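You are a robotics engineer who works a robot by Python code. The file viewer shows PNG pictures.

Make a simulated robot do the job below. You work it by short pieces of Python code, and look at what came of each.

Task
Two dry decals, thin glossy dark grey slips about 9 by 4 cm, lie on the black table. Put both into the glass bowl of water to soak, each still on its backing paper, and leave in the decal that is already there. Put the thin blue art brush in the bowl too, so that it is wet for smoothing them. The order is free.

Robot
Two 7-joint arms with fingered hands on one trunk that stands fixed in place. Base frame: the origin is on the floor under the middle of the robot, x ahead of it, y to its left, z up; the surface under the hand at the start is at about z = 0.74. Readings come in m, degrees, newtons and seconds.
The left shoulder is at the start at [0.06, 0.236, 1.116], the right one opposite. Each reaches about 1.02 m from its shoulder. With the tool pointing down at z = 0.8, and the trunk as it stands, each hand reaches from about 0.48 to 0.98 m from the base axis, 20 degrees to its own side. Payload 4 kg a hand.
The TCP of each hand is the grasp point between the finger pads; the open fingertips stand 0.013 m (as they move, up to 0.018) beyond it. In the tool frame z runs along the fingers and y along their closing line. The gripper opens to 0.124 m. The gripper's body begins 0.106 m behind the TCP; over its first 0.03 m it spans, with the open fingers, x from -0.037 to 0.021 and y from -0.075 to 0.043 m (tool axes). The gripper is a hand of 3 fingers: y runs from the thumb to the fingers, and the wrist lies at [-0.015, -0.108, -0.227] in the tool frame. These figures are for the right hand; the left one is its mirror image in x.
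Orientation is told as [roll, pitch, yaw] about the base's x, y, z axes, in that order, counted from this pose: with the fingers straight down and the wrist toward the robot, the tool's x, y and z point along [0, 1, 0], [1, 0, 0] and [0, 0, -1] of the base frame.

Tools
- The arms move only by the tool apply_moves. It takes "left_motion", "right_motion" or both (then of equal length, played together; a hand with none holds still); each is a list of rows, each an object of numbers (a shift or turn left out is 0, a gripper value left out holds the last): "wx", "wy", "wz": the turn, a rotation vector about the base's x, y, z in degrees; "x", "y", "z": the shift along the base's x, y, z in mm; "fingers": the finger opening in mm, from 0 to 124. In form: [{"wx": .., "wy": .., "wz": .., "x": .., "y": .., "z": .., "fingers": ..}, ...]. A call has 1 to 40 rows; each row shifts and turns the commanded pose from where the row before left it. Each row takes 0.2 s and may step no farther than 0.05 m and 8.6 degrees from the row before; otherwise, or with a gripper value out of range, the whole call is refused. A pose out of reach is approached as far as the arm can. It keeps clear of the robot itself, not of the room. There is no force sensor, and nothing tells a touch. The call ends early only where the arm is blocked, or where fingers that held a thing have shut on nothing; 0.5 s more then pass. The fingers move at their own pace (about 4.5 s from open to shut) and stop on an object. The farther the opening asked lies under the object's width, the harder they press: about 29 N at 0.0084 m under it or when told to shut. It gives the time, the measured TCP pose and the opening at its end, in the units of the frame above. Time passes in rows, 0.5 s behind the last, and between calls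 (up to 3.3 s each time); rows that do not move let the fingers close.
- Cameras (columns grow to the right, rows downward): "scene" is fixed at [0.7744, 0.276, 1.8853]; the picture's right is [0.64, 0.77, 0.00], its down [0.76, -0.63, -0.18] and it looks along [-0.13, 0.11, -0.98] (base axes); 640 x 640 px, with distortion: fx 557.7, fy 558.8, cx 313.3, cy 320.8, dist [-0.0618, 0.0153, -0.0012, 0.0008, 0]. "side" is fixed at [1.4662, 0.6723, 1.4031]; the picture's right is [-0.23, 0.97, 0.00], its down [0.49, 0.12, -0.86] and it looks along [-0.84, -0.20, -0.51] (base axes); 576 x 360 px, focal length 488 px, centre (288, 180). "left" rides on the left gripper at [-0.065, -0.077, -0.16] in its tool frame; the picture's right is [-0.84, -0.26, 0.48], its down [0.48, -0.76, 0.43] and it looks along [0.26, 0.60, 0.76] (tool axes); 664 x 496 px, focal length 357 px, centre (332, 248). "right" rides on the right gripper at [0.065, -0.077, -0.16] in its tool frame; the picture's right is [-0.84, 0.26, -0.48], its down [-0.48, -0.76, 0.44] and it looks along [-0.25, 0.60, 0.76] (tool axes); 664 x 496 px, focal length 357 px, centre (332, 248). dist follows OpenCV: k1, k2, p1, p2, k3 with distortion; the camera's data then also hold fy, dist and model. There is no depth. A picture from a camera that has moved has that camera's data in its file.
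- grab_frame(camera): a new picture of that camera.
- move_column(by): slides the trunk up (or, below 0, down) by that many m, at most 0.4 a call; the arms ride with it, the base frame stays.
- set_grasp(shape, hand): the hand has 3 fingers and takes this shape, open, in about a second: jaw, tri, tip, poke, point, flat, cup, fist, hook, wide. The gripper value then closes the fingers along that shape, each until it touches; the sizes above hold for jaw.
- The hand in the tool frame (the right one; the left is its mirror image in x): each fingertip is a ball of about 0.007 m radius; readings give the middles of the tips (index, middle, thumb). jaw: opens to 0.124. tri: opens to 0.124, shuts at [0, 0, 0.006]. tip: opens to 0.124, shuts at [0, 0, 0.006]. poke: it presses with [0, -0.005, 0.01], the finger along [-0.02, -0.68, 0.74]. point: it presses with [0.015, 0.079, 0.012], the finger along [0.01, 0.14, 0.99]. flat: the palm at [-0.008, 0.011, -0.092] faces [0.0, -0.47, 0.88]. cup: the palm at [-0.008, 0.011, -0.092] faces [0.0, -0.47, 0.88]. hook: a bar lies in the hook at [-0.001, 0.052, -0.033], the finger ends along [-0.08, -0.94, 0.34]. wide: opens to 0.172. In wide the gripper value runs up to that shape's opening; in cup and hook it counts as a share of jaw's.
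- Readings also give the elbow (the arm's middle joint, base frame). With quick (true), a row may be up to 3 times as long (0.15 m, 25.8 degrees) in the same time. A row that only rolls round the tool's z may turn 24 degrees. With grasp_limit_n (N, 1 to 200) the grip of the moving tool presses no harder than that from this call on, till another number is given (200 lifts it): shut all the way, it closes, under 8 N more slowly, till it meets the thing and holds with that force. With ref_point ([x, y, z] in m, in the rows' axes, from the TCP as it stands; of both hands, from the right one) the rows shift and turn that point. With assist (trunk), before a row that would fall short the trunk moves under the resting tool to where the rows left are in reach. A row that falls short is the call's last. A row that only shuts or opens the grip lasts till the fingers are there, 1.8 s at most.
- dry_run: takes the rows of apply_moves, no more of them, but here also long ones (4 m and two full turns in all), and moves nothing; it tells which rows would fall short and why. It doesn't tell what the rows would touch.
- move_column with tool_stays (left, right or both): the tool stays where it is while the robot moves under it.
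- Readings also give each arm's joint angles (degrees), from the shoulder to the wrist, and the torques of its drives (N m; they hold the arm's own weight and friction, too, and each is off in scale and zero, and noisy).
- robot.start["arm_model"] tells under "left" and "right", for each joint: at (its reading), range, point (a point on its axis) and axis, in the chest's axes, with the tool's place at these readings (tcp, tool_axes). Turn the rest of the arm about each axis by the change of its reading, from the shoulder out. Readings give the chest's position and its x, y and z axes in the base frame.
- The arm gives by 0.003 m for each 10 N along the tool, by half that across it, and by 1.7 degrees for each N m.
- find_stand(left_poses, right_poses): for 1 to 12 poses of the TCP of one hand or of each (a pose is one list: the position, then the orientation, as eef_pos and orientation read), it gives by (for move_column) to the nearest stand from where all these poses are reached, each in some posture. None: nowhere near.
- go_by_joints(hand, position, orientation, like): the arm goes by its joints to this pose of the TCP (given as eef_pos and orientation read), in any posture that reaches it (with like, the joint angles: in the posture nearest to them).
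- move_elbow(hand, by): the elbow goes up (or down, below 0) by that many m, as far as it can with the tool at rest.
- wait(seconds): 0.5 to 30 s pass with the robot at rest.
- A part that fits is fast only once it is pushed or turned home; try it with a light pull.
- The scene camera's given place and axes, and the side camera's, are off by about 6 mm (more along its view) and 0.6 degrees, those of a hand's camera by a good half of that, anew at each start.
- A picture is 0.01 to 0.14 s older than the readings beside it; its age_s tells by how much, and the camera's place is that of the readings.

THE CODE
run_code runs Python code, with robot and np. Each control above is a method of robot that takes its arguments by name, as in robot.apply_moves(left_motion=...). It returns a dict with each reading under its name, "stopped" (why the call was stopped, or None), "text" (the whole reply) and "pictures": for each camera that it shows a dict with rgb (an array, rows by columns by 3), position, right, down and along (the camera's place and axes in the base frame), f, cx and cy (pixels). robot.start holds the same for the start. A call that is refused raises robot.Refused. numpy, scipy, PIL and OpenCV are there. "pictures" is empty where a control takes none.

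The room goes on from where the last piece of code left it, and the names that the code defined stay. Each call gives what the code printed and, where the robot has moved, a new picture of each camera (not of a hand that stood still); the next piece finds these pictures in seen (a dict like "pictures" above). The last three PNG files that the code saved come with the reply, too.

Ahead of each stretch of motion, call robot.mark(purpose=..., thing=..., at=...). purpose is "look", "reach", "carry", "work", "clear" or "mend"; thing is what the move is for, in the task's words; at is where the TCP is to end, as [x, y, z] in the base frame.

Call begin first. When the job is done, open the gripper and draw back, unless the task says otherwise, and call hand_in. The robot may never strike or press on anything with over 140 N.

Request:
begin()

```text
The code runs in /workdir/runs/start0.
clock: 0.0
left_eef_pos: [0.4533, 0.5441, 1.1162]
left_orientation: [-0.1, 0.1, 0.0]
left_opening: 0.1234
left_shape: jaw
left_fingertips: [[-0.0072, 0.0689, 0.0051], [0.0091, 0.0692, 0.0053], [-0.0001, -0.0691, 0.0028]]
left_joint angles: [29.0, -6.4, -8.4, 113.8, 14.4, 32.7, -53.8]
left_joint torques: [-3.42, -11.69, 2.61, -7.8, 0.41, -0.31, 0.13]
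left_elbow: [0.0524, 0.3753, 1.4911]
right_eef_pos: [0.6824, 0.0432, 1.1294]
right_orientation: [0.0, 0.1, -0.1]
right_opening: 0.1235
right_shape: jaw
right_fingertips: [[0.0079, 0.0689, 0.0047], [-0.0094, 0.0688, 0.0049], [-0.0002, -0.0687, 0.0024]]
right_joint angles: [-49.2, 39.1, -25.4, 84.3, -29.5, 38.8, 45.5]
right_joint torques: [-6.03, -18.07, 0.77, -8.4, -0.21, -0.54, -0.03]
right_elbow: [0.2545, -0.1451, 1.4536]
trunk travel left (down, up): [-0.479, 0.111]
chest position: [0.0026, 0.001, 1.1149]
chest axes: [[1.0, 0.0002, -0.0015], [-0.0002, 1.0, -0.0012], [0.0015, 0.0012, 1.0]]
at 0 s; pictures: scene, right, left, side
```

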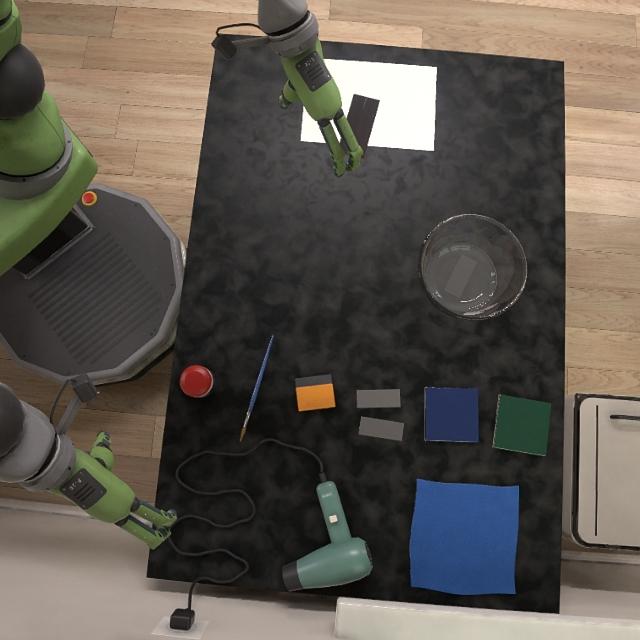

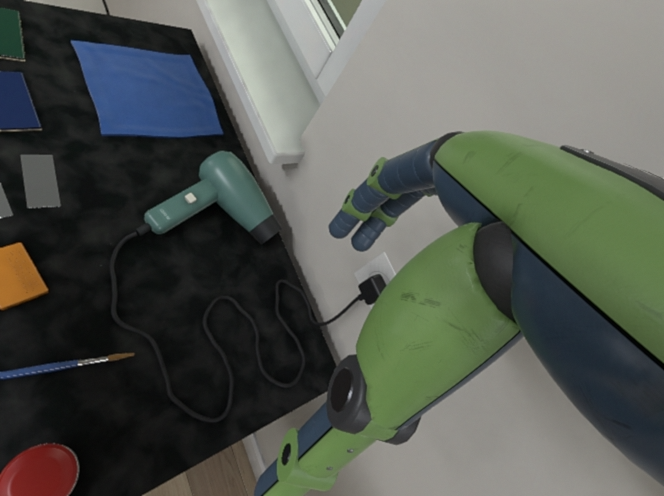

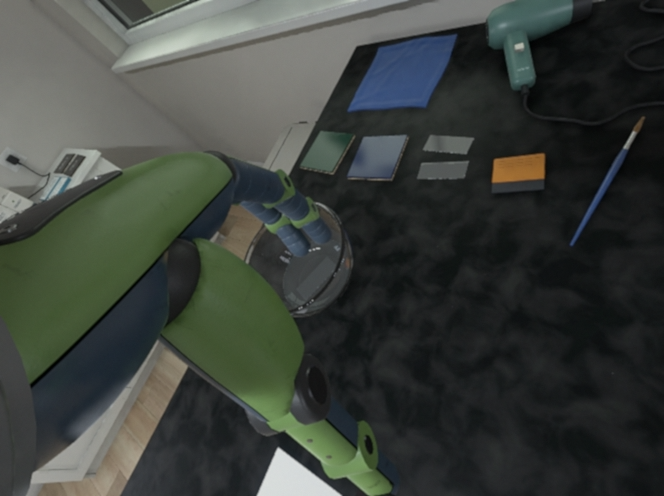

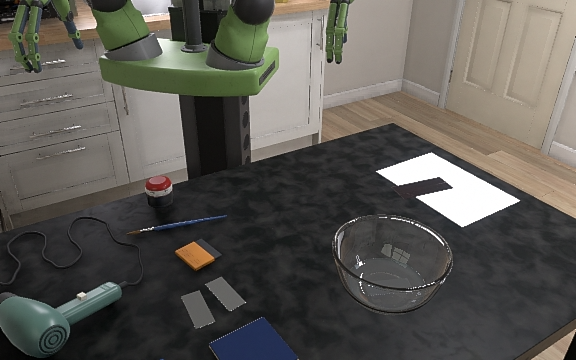

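```python
import cv2, json
from PIL import Image
S=robot.start
print(S.keys())
for k,v in S['pictures'].items():
    print(k,{a:(b if a!='rgb' else b.shape) for a,b in v.items()})
print(S['arm_model'])
def crop(p,box,name,sc=4):
    im=Image.fromarray(p['rgb']).crop(box)
    im=im.resize((int(im.width*sc),int(im.height*sc)),Image.BICUBIC); im.save(name)
P=S['pictures']
crop(P['scene'],(220,310,440,470),'a.png',5)
crop(P['scene'],(400,195,550,335),'b.png',6)
crop(P['side'],(110,190,300,350),'c.png',6)
```

```text
dict_keys(['stopped', 'text', 'clock', 'left_eef_pos', 'left_orientation', 'left_opening', 'left_shape', 'left_fingertips', 'left_joint angles', 'left_joint torques', 'left_elbow', 'right_eef_pos', 'right_orientation', 'right_opening', 'right_shape', 'right_fingertips', 'right_joint angles', 'right_joint torques', 'right_elbow', 'trunk travel left (down, up)', 'chest position', 'chest axes', 'pictures', 'arm_model'])
scene {'position': array([0.7744, 0.276 , 1.8853]), 'right': array([0.6395, 0.7688, 0.    ]), 'down': array([ 0.7569, -0.6296, -0.1753]), 'along': array([-0.1348,  0.1121, -0.9845]), 'f': 557.7, 'cx': 313.3, 'cy': 320.8, 'fy': 558.8, 'dist': array([-0.0618,  0.0153, -0.0012,  0.0008,  0.    ]), 'model': 'radial', 'age_s': 0.034, 'rgb': (640, 640, 3)}
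right {'position': array([0.6048, 0.1057, 1.2895]), 'right': array([ 0.2562, -0.8369,  0.4836]), 'down': array([-0.7596, -0.4837, -0.4347]), 'along': array([ 0.5978, -0.2559, -0.7597]), 'f': 357.1, 'cx': 332.0, 'cy': 248.0, 'age_s': 0.024, 'rgb': (496, 664, 3)}
left {'position': array([0.377 , 0.4789, 1.277 ]), 'right': array([-0.2577, -0.8369, -0.483 ]), 'down': array([-0.7601,  0.4843, -0.4334]), 'along': array([ 0.5967,  0.2554, -0.7608]), 'f': 357.1, 'cx': 332.0, 'cy': 248.0, 'age_s': 0.022, 'rgb': (496, 664, 3)}
side {'position': array([1.4662, 0.6723, 1.4031]), 'right': array([-0.2305,  0.9731,  0.    ]), 'down': array([ 0.4945,  0.1171, -0.8612]), 'along': array([-0.8381, -0.1985, -0.5082]), 'f': 487.7, 'cx': 288.0, 'cy': 180.0, 'age_s': 0.024, 'rgb': (360, 576, 3)}
{'left': {'at': [28.99, -6.37, -8.37, 113.79, 14.44, 32.72, -53.77], 'range': [[-129.0, 129.0], [-84.0, 118.0], [-147.0, 147.0], [2.0, 147.0], [-164.0, 164.0], [-115.0, 115.0], [-172.0, 172.0]], 'point': [[0.0586, 0.1754, -0.1611], [0.0583, 0.2342, 0.0007], [0.0466, 0.2687, 0.1142], [0.0502, 0.3729, 0.3752], [0.1498, 0.4448, 0.3511], [0.3423, 0.5552, 0.2305], [0.3846, 0.5553, 0.1746]], 'axis': [[-0.0014, 0.3417, 0.9398], [-0.4842, 0.8221, -0.2996], [0.0984, -0.2891, -0.9522], [-0.6056, 0.7419, -0.2879], [-0.7623, -0.4369, 0.4775], [-0.6434, 0.5916, -0.4858], [-0.6034, -0.0014, 0.7975]], 'slides': [False, False, False, False, False, False, False], 'tcp': [0.4504, 0.5404, 0.0039], 'tool_axes': [[-0.0003, 1.0, 0.0015], [1.0, 0.0003, 0.0019], [0.0019, 0.0015, -1.0]]}, 'right': {'at': [-49.23, 39.08, -25.42, 84.28, -29.47, 38.78, 45.47], 'range': [[-129.0, 129.0], [-84.0, 118.0], [-147.0, 147.0], [2.0, 147.0], [-164.0, 164.0], [-115.0, 115.0], [-172.0, 172.0]], 'point': [[0.0586, -0.1778, -0.1615], [0.0583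, -0.237, 0.0001], [0.1073, -0.2154, 0.1067], [0.2523, -0.148, 0.3378], [0.3628, -0.0894, 0.3322], [0.57, 0.0235, 0.2423], [0.6122, 0.0236, 0.1865]], 'axis': [[0.0014, 0.3441, -0.939], [-0.7577, 0.6131, 0.2236], [0.4104, 0.1813, 0.8937], [-0.4666, 0.8838, 0.035], [0.8205, 0.4473, -0.3559], [-0.5687, 0.7018, -0.429], [0.6033, 0.0014, -0.7975]], 'slides': [False, False, False, False, False, False, False], 'tcp': [0.678, 0.039, 0.0158], 'tool_axes': [[-0.0002, 1.0, 0.0016], [1.0, 0.0002, 0.0019], [0.0019, 0.0016, -1.0]]}}
at 0 s; pictures: a.png, b.png, c.png
```

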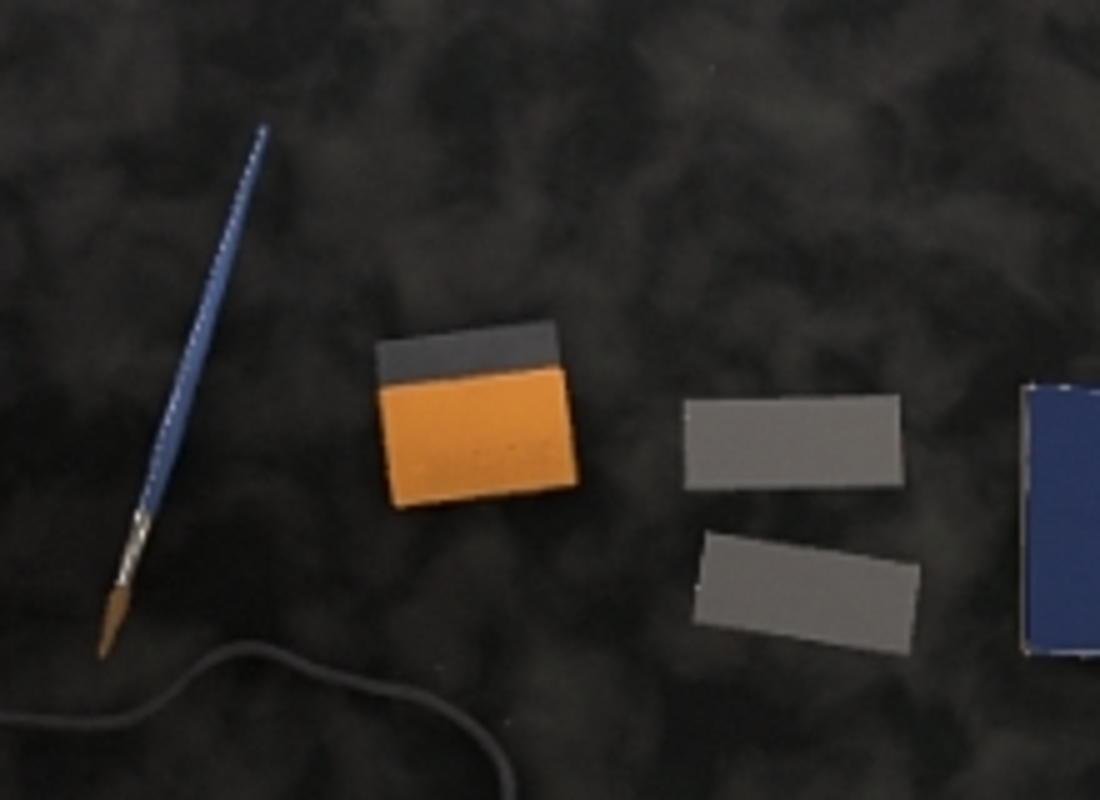

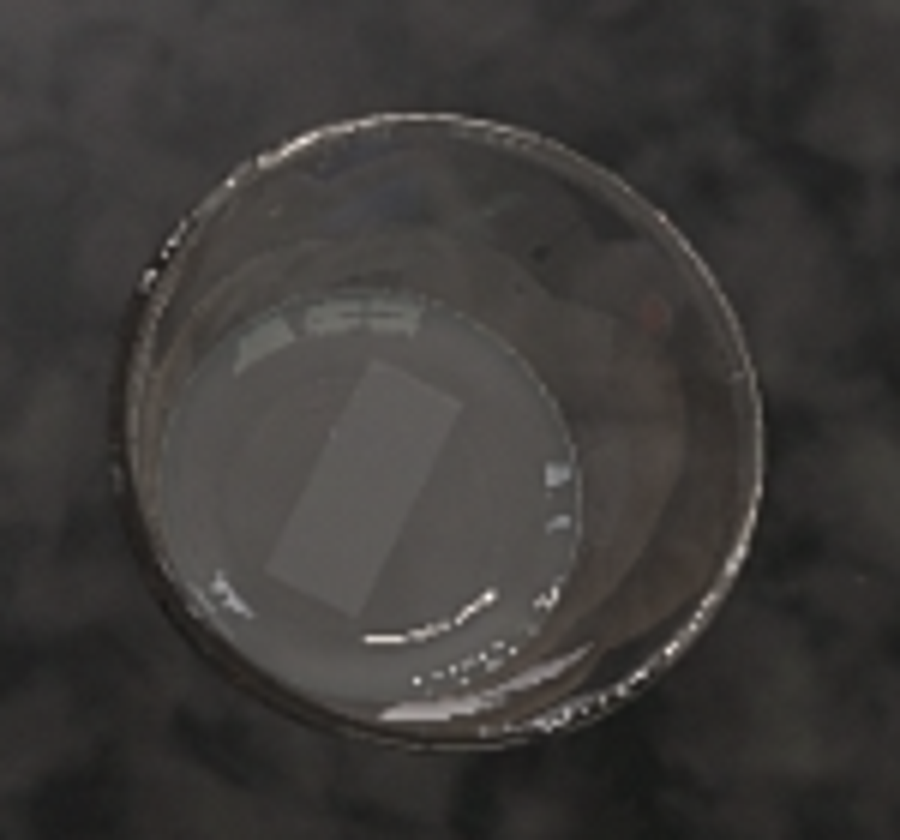

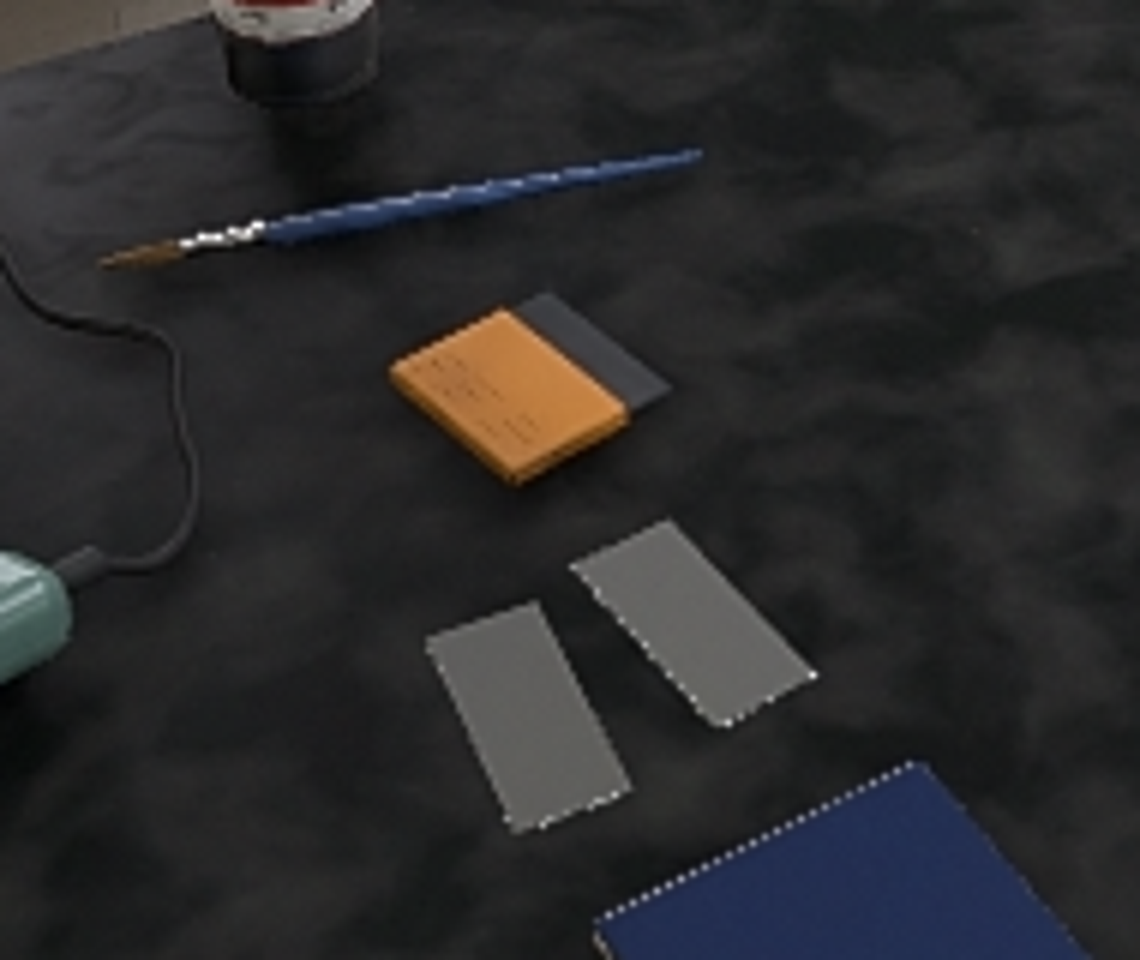

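```python
crop(P['scene'],(290,50,450,190),'a.png',6)
crop(P['side'],(320,140,530,330),'b.png',5)
crop(P['left'],(330,90,664,260),'c.png',4)
def ray(p,u,v):
    f=p['f']; fy=p.get('fy',f)
    if p.get('dist') is not None:
        K=np.array([[f,0,p['cx']],[0,fy,p['cy']],[0,0,1]])
        x,y=cv2.undistortPoints(np.array([[[u,v]]],float),K,np.array(p['dist']))[0,0]
    else:
        x=(u-p['cx'])/f; y=(v-p['cy'])/fy
    d=np.array(p['right'])*x+np.array(p['down'])*y+np.array(p['along'])
    return np.array(p['position']),d/np.linalg.norm(d)
def onz(p,u,v,z):
    o,d=ray(p,u,v); return o+d*(z-o[2])/d[2]
def proj(p,X):
    X=np.array(X,float)-p['position']; z=X@p['along']; x=X@p['right']/z; y=X@p['down']/z
    f=p['f']; fy=p.get('fy',f)
    if p.get('dist') is not None:
        k1,k2,p1,p2,k3=p['dist']; r2=x*x+y*y; s=1+k1*r2+k2*r2*r2+k3*r2**3
        x,y=x*s+2*p1*x*y+p2*(r2+2*x*x), y*s+p1*(r2+2*y*y)+2*p2*x*y
    return np.array([f*x+p['cx'],fy*y+p['cy']])
def tri(obs):
    A=np.zeros((3,3));b=np.zeros(3);rs=[]
    for p,u,v in obs:
        o,d=ray(p,u,v); M=np.eye(3)-np.outer(d,d); A+=M;b+=M@o; rs.append((o,M))
    X=np.linalg.solve(A,b)
    return X,[round(float(np.linalg.norm(M@(X-o))),4) for o,M in rs]
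np.set_printoptions(precision=4,suppress=True)
sc=lambda x,y:(P['scene'],220+x/5-.5,310+y/5-.5)
sd=lambda x,y:(P['side'],110+x/6-.5,190+y/6-.5)
for n,a,b in [('A tl',(684,401),(668,520)),('A tr',(899,394),(818,676)),('A br',(905,485),(722,728)),('A bl',(686,490),(570,567)),
 ('B tl',(707,531),(537,602)),('B tr',(921,566),(633,790)),('B br',(910,656),(514,833)),('B bl',(694,621),(427,641)),
 ('brush end',(265,124),(703,153)),('brush tip',(101,659),(100,263))]:
    print(n,tri([sc(*a),sd(*b)]),onz(*sc(*a),0.74),onz(*sd(*b),0.74))
```

```text
A tl (array([0.785 , 0.3785, 0.7532]), [0.0033, 0.0033]) [0.7836 0.3826 0.74  ] [0.7729 0.3697 0.74  ]
A tr (array([0.8388, 0.4472, 0.751 ]), [0.0036, 0.0036]) [0.8378 0.4521 0.74  ] [0.8302 0.4403 0.74  ]
A br (array([0.8676, 0.4255, 0.7521]), [0.003, 0.003]) [0.8672 0.4297 0.74  ] [0.8581 0.4183 0.74  ]
A bl (array([0.8128, 0.3557, 0.7529]), [0.0036, 0.0036]) [0.8115 0.3599 0.74  ] [0.8018 0.3463 0.74  ]
B tl (array([0.8306, 0.3517, 0.7532]), [0.0036, 0.0036]) [0.8295 0.3558 0.74  ] [0.8196 0.342  0.74  ]
B tr (array([0.8964, 0.4086, 0.7518]), [0.0037, 0.0037]) [0.8959 0.4133 0.74  ] [0.888  0.4007 0.74  ]
B br (array([0.9204, 0.3816, 0.7526]), [0.0039, 0.0039]) [0.92   0.3863 0.74  ] [0.9119 0.3726 0.74  ]
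B bl (array([0.8544, 0.3247, 0.7528]), [0.0035, 0.0035]) [0.8535 0.3284 0.74  ] [0.8442 0.3148 0.74  ]
brush end (array([0.5892, 0.3204, 0.7578]), [0.0022, 0.0022]) [0.5852 0.323  0.74  ] [0.5662 0.3088 0.74  ]
brush tip (array([0.7148, 0.1353, 0.7644]), [0.0026, 0.0026]) [0.7121 0.1345 0.74  ] [0.6873 0.1124 0.74  ]
at 0 s; pictures: a.png, b.png, c.png
```

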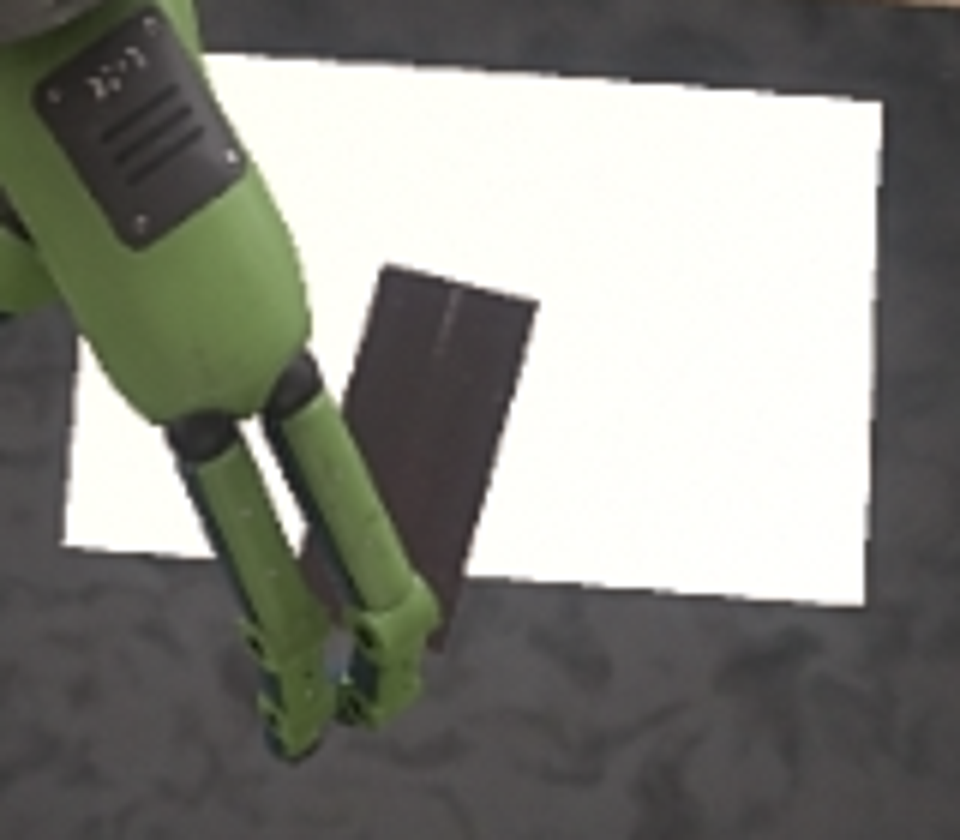

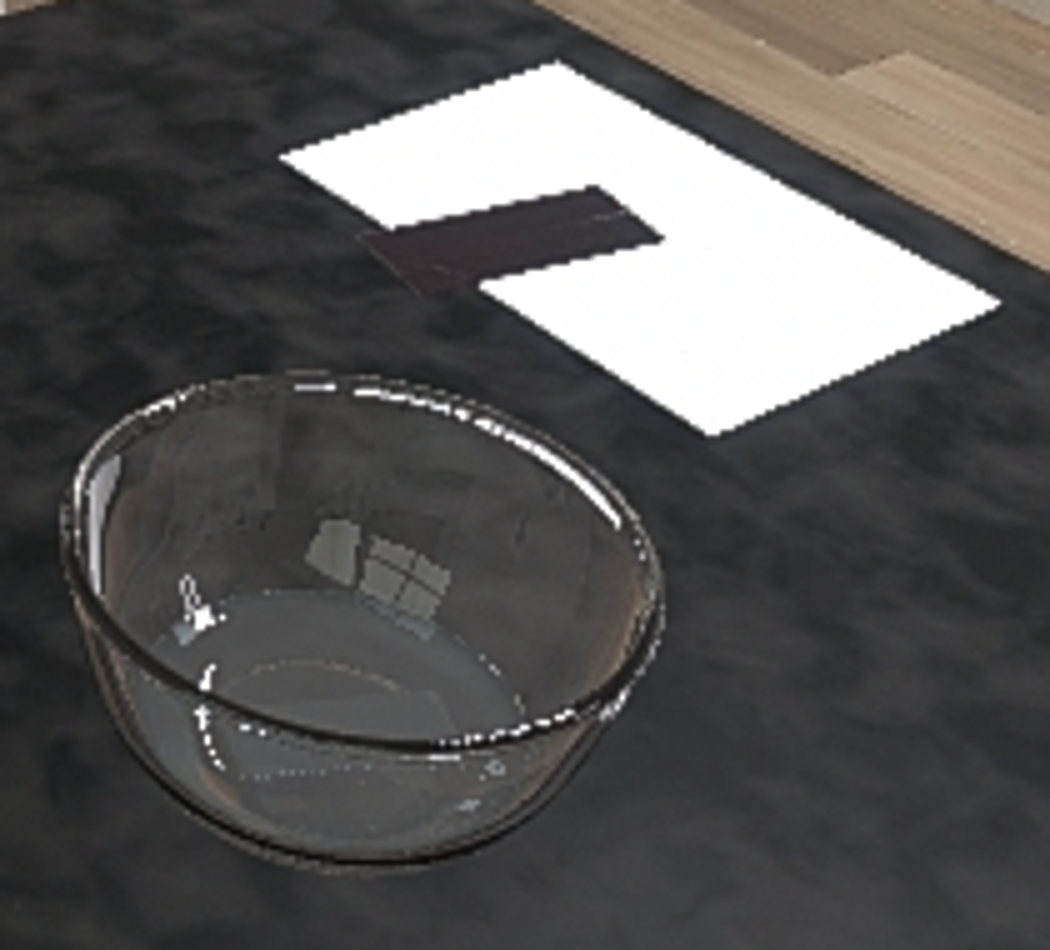

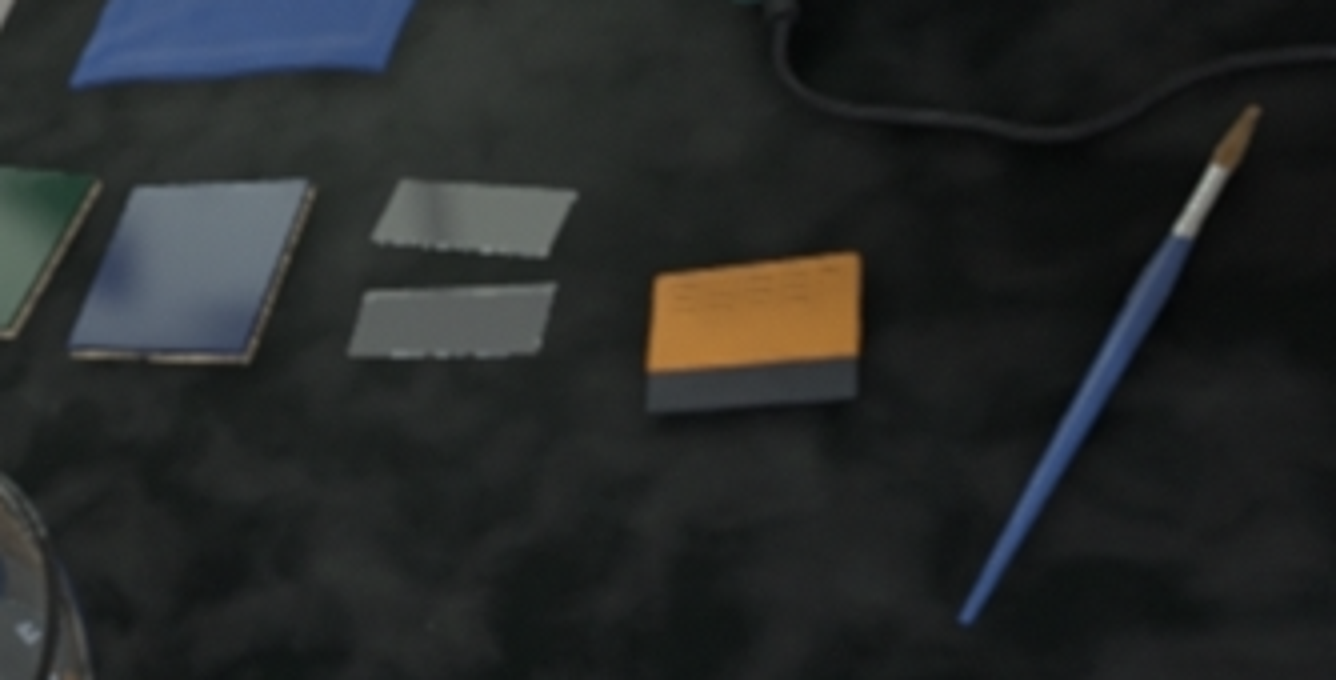

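```python
crop(P['right'],(0,130,110,240),'a.png',9)
crop(P['left'],(405,125,485,190),'b.png',14)
crop(P['side'],(172,268,256,336),'c.png',14)
```

```text
at 0 s; pictures: a.png, b.png, c.png
```

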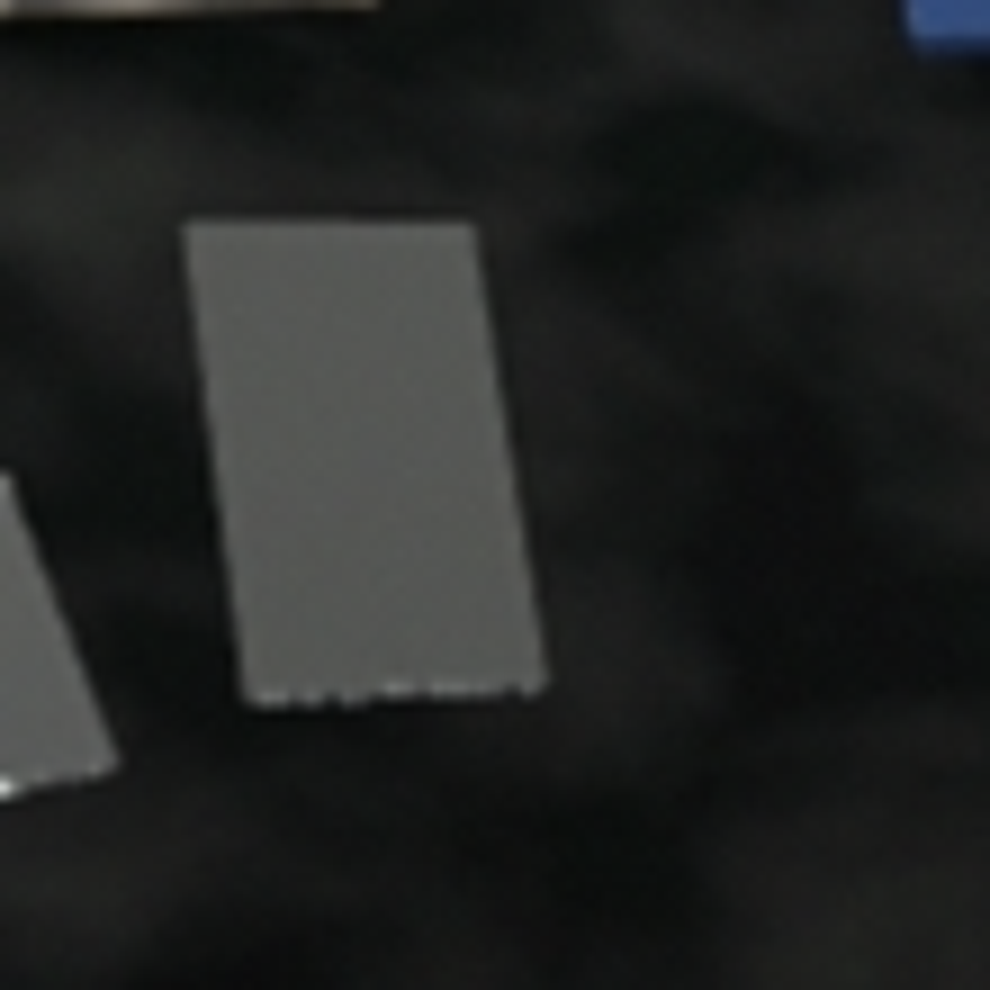

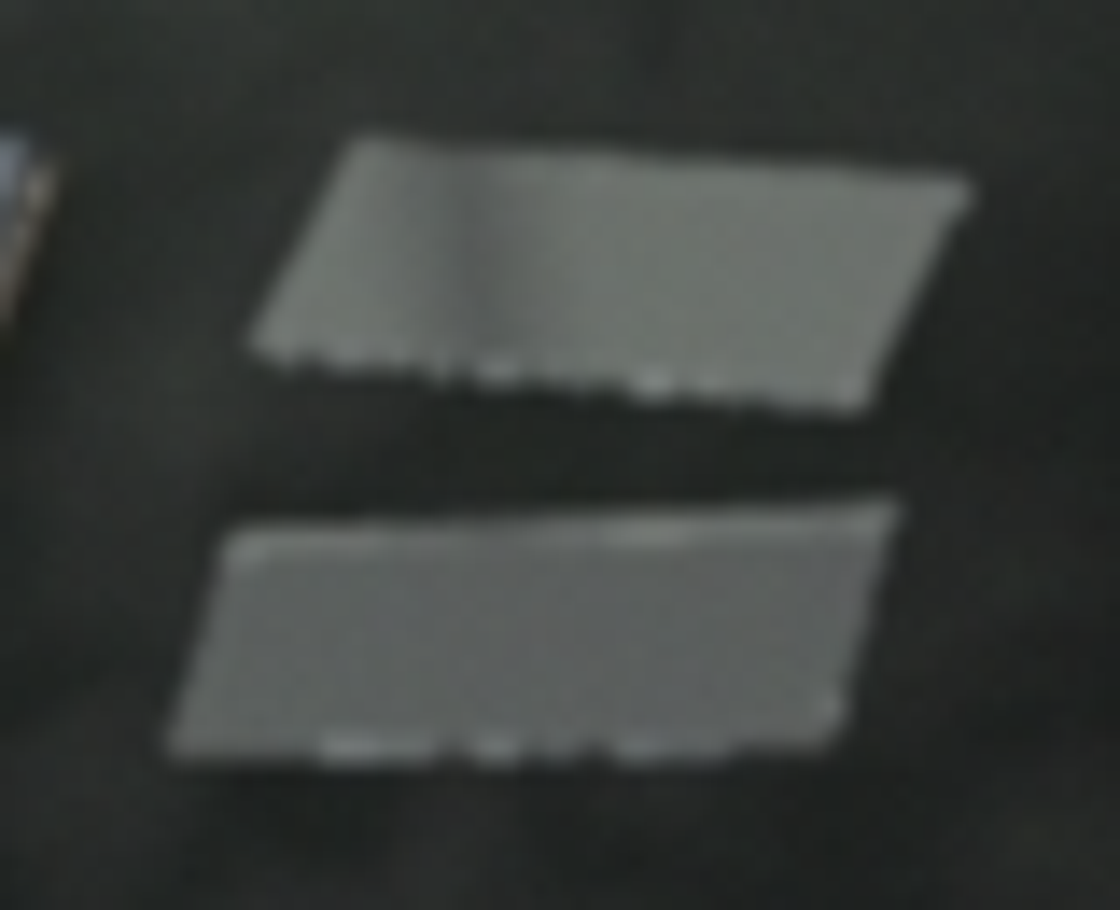

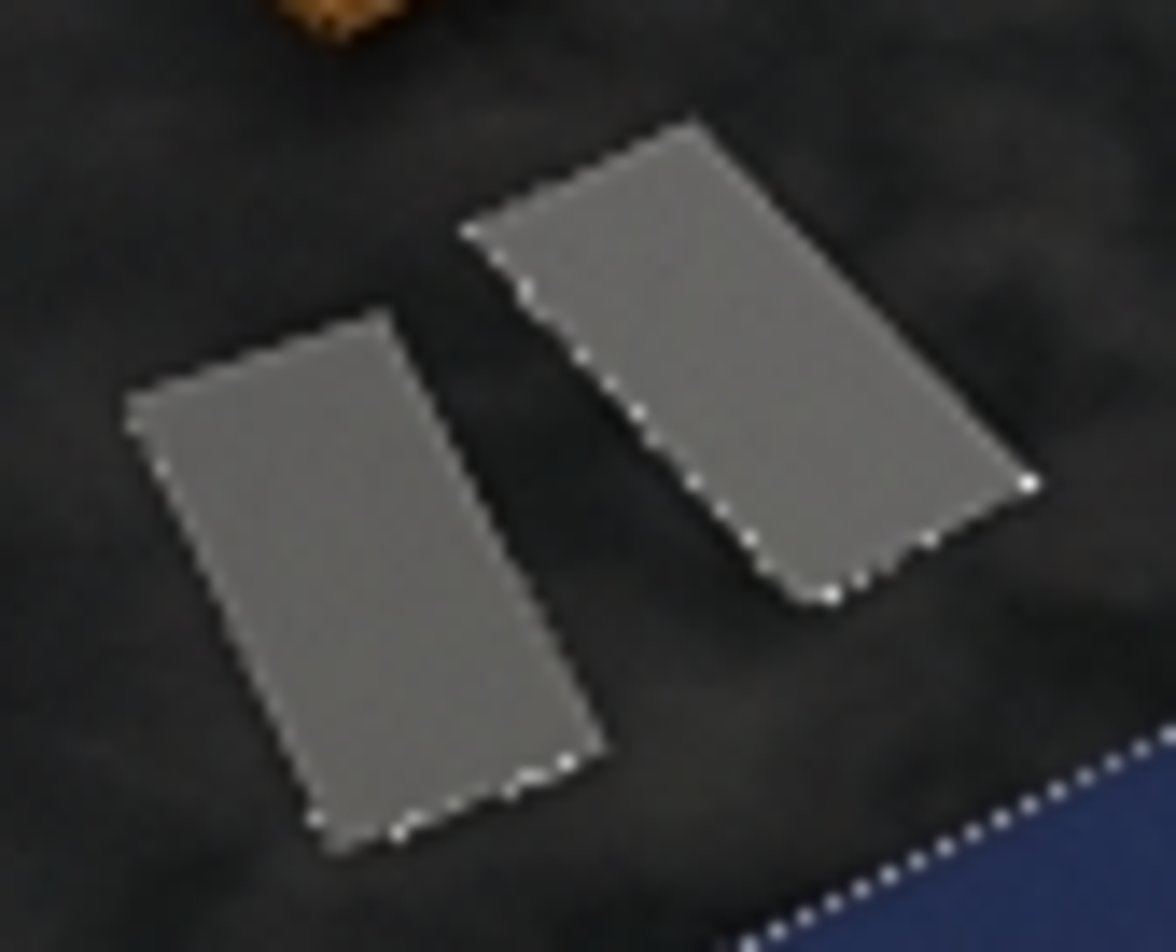

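```python
from scipy.ndimage import map_coordinates, gaussian_filter
from scipy.spatial.transform import Rotation as Rot
from scipy.optimize import least_squares
def fit_edge(img,a,b,w=3,m=0.15):
    a=np.array(a,float);b=np.array(b,float);L=np.linalg.norm(b-a);t=(b-a)/L;n=np.array([-t[1],t[0]])
    ss=np.linspace(m,1-m,max(6,int(L)));ds=np.arange(-w,w+.01,.25);pts=[]
    for s in ss:
        c=a+(b-a)*s; q=c[None]+ds[:,None]*n
        v=np.stack([map_coordinates(img[...,k],[q[:,1],q[:,0]],order=1,mode='nearest') for k in range(3)],1)
        g=np.linalg.norm(np.gradient(v,axis=0),axis=1); g=np.maximum(g-0.4*g.max(),0)
        pts.append(c+n*(g@ds)/max(g.sum(),1e-9))
    pts=np.array(pts)
    vx,vy,x0,y0=cv2.fitLine(pts.astype(np.float32),cv2.DIST_HUBER,0.3,0.01,0.01).ravel()
    return np.array([x0,y0]),np.array([vx,vy])
def fit_quad(p,q,w=3,it=2):
    img=gaussian_filter(p['rgb'].astype(float),(0.7,0.7,0)); q=np.array(q,float)
    for _ in range(it):
        Ls=[fit_edge(img,q[i],q[(i+1)%4],w) for i in range(4)]
        o=[]
        for i in range(4):
            (a,u),(b,v)=Ls[i-1],Ls[i]
            s=np.linalg.solve(np.array([u,-v]).T,b-a); o.append(a+u*s[0])
        q=np.array(o)
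    return q
def cc(box,s,pts): return [(box[0]+x/s-.5,box[1]+y/s-.5) for x,y in pts]
Q={}
Q['scene','A']=fit_quad(P['scene'],cc((220,310),5,[(684,401),(899,394),(905,485),(686,490)]))
Q['scene','B']=fit_quad(P['scene'],cc((220,310),5,[(707,531),(921,566),(910,656),(694,621)]))
Q['side','A']=fit_quad(P['side'],cc((110,190),6,[(668,520),(818,676),(722,728),(570,567)]))
Q['side','B']=fit_quad(P['side'],cc((110,190),6,[(537,602),(633,790),(514,833),(427,641)]))
Q['left','A']=fit_quad(P['left'],cc((405,125),14,[(835,750),(165,757),(228,530),(900,500)]))
Q['left','B']=fit_quad(P['left'],cc((405,125),14,[(865,412),(248,352),(355,135),(975,180)]))
Q['right','B']=fit_quad(P['right'],cc((0,130),9,[(245,708),(183,220),(475,222),(548,692)]))
for k,q in Q.items():
    X=np.array([onz(P[k[0]],*c,0.74) for c in q]); print(k,X.mean(0),np.linalg.norm(X-np.roll(X,-1,0),axis=1))
for i in range(4):
    print(tri([(P[c],*Q[c,'B'][i]) for c in ['left','right']]), tri([(P[c],*Q[c,'B'][i]) for c in P]))
print('table',[onz(P['scene'],*c,0.745) for c in [(217,37),(564,61),(559,612),(147,577)]])
crop(P['scene'],(0,0,640,640),'a.png',2)
crop(P['side'],(0,0,576,360),'b.png',2.5)
crop(P['right'],(0,0,664,496),'c.png',2)
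```

```text
('scene', 'A') [0.825  0.4057 0.74  ] [0.0885 0.0368 0.0887 0.0359]
('scene', 'B') [0.8745 0.3706 0.74  ] [0.0883 0.0367 0.0887 0.0363]
('side', 'A') [0.816  0.3932 0.74  ] [0.0904 0.0377 0.0933 0.0379]
('side', 'B') [0.866  0.3576 0.74  ] [0.0923 0.037  0.092  0.0373]
('left', 'A') [0.8278 0.4085 0.74  ] [0.0888 0.0388 0.0892 0.0394]
('left', 'B') [0.8771 0.3733 0.74  ] [0.089  0.0386 0.0889 0.038 ]
('right', 'B') [0.8779 0.3724 0.74  ] [0.0908 0.0371 0.0913 0.0372]
(array([0.8325, 0.3577, 0.7382]), [0.0004, 0.0004]) (array([0.8284, 0.3535, 0.7478]), [0.0014, 0.0004, 0.0066, 0.0073])
(array([0.901 , 0.4174, 0.7373]), [0.0004, 0.0004]) (array([0.8952, 0.4121, 0.7467]), [0.0009, 0.0009, 0.0066, 0.0071])
(array([0.9242, 0.3883, 0.7395]), [0.0007, 0.0007]) (array([0.9192, 0.3841, 0.7474]), [0.0012, 0.0009, 0.0057, 0.0067])
(array([0.8564, 0.329 , 0.7393]), [0.0004, 0.0004]) (array([0.8522, 0.3256, 0.748 ]), [0.0015, 0.0004, 0.0059, 0.0071])
table [array([-0.0388,  0.6608,  0.745 ]), array([0.5207, 1.243 , 0.745 ]), array([1.367 , 0.4053, 0.745 ]), array([ 0.8009, -0.1693,  0.745 ])]
at 0 s; pictures: a.png, b.png, c.png
```

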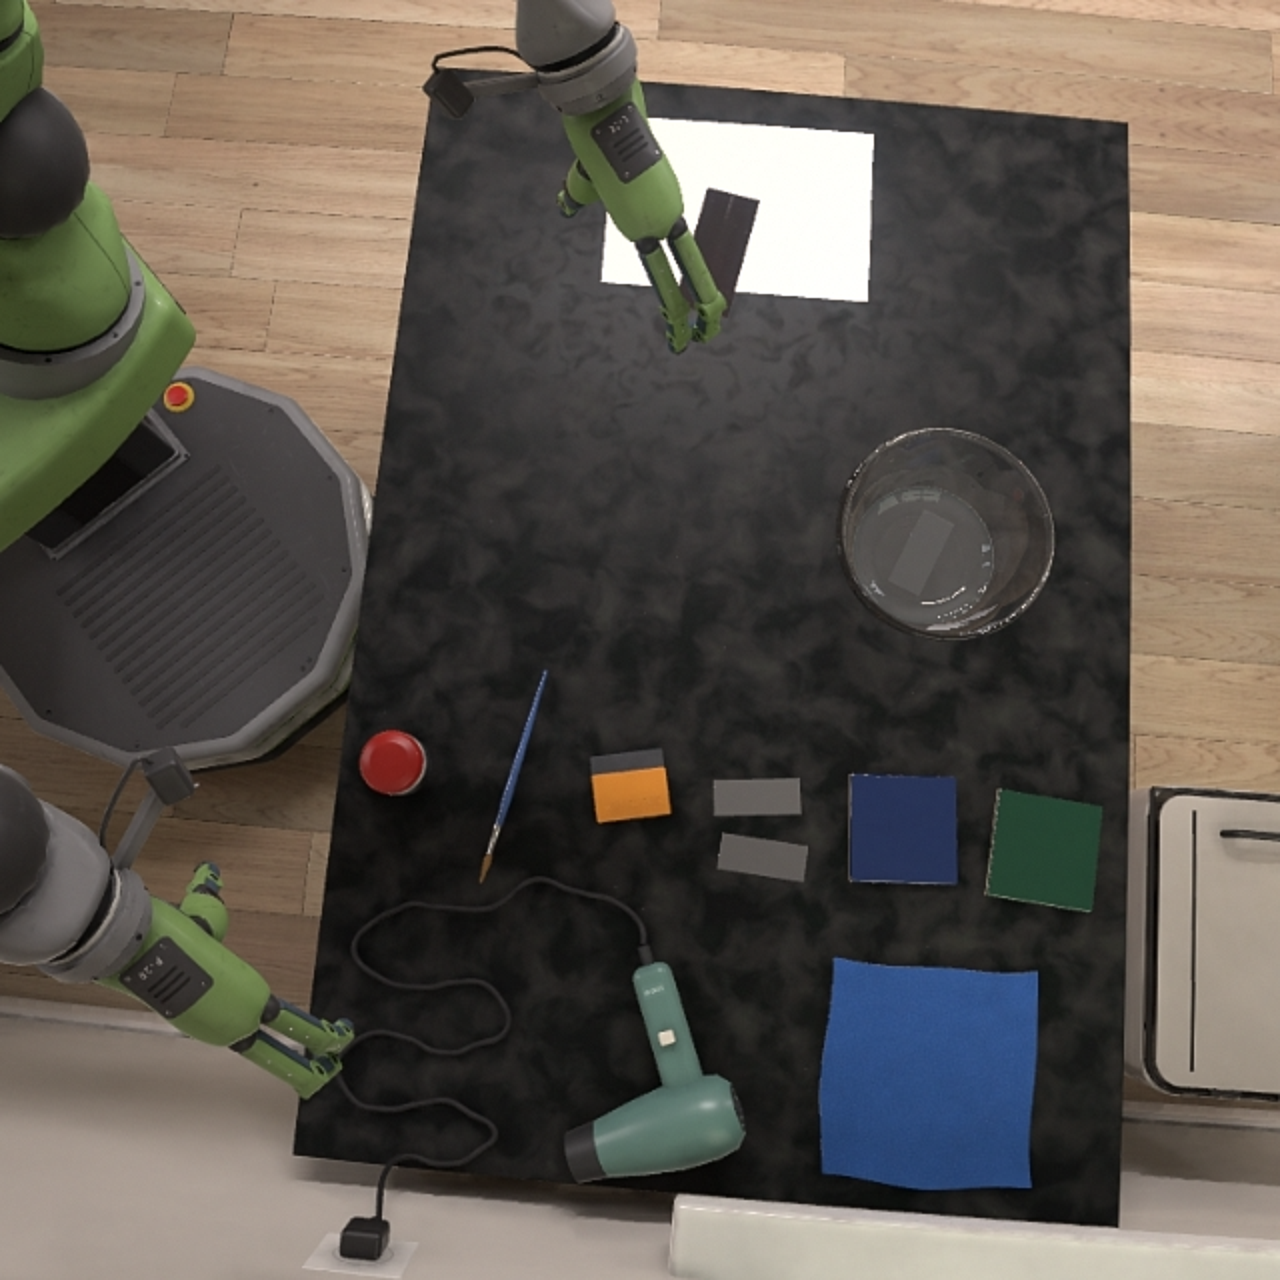

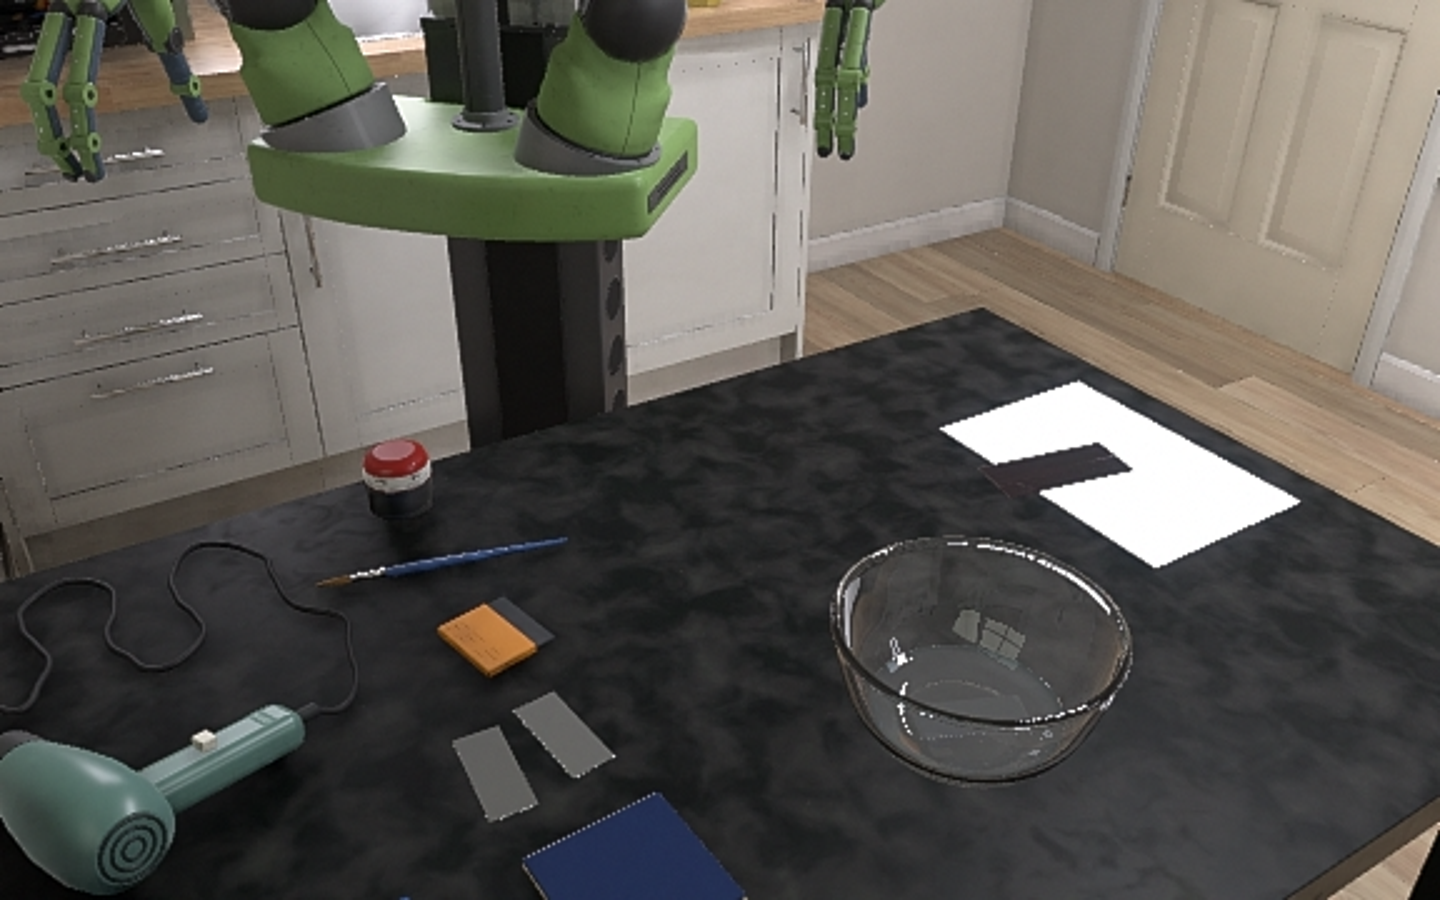

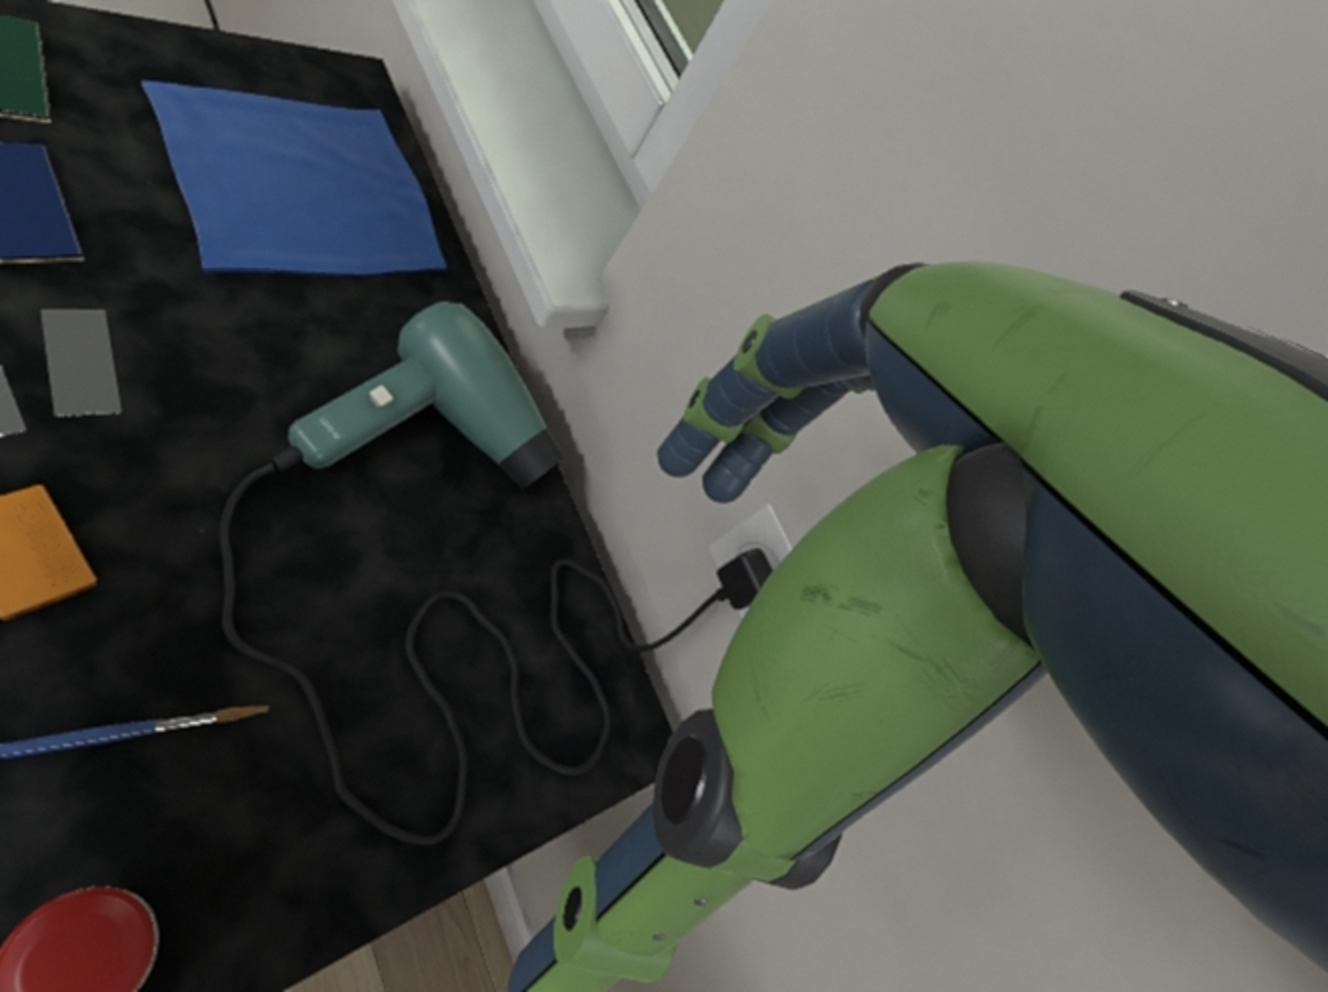

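```python
crop(P['left'],(0,0,664,496),'a.png',2)
def h(pts,s): return [(x/s-.5,y/s-.5) for x,y in pts]
Q['side','paper']=fit_quad(P['side'],h([(940,429),(1078,381),(1301,501),(1157,568)],2.5),w=2.5)
print(Q['side','paper'])
obs=[]  # cam, name, uv
for (c,n),q in Q.items():
    if n in 'AB':
        for i in range(4): obs.append((c,n+str(i),q[i]))
def add(c,n,x,y,s=1,box=(0,0)): obs.append((c,n,np.array([box[0]+x/s-.5,box[1]+y/s-.5])))
add('side','p0',277,157,5,(320,140));add('side','p2',1003,302,5,(320,140));add('side','p3',714,437,5,(320,140))
add('scene','p0',63,545,6,(290,50));add('scene','p2',883,101,6,(290,50));add('scene','p3',864,606,6,(290,50))
add('side','s0',596,184,5,(320,140));add('side','s1',666,238,5,(320,140))
add('scene','s0',382,262,6,(290,50));add('scene','s1',541,301,6,(290,50))
add('scene','bend',265,124,5,(220,310));add('side','bend',703,153,6,(110,190));add('left','bend',963,625,4,(330,90))
add('scene','btip',101,659,5,(220,310));add('side','btip',100,263,6,(110,190));add('left','btip',1258,105,4,(330,90));add('right','btip',270,709,2)
add('scene','c0',834,958,2);add('scene','c1',1038,971,2);add('scene','c2',1031,1187,2);add('scene','c3',822,1173,2)
add('right','c0',202,269,2);add('right','c1',142,81,2);add('right','c2',380,110,2);add('right','c3',446,269,2)
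add('left','c0',386,71,4,(330,90));add('left','c1',69,88,4,(330,90))
add('scene','t2',1119,1226,2);add('right','t2',383,59,2)
for c in ['scene','side','left','right']:
    for hd in ['left','right']:
        if c in('left','right') and c!=hd: continue
        R0=np.array([[0,1,0],[1,0,0],[0,0,-1.]]).T
        R=Rot.from_euler('xyz',S[hd+'_orientation'],degrees=True).as_matrix()@R0
        print(c,hd,[proj(P[c],np.array(S[hd+'_eef_pos'])+R@t).round(1) for t in S[hd+'_fingertips']])
crop(P['scene'],(265,80,375,185),'b.png',9)
crop(P['scene'],(80,420,190,560),'c.png',8)
```

```text
[[375.3095 170.8612]
 [430.521  151.7617]
 [520.5679 200.1846]
 [461.7723 226.9661]]
scene left [array([339.8, 172.8]), array([348.2, 166.5]), array([284.8, 104.4])]
scene right [array([171.1, 516.2]), array([160.8, 524.6]), array([104.2, 438.1])]
side left [array([331.3,  63.4]), array([339.5,  64.1]), array([344.3,  44.1])]
side right [array([39.7, 74.8]), array([31.3, 74.1]), array([81. , 51.8])]
left left [array([323. , 231.8]), array([302.2, 244.1]), array([387.6, 486.2])]
right right [array([337.6, 227.3]), array([359.7, 240.9]), array([273.1, 480.2])]
at 0 s; pictures: a.png, b.png, c.png
```

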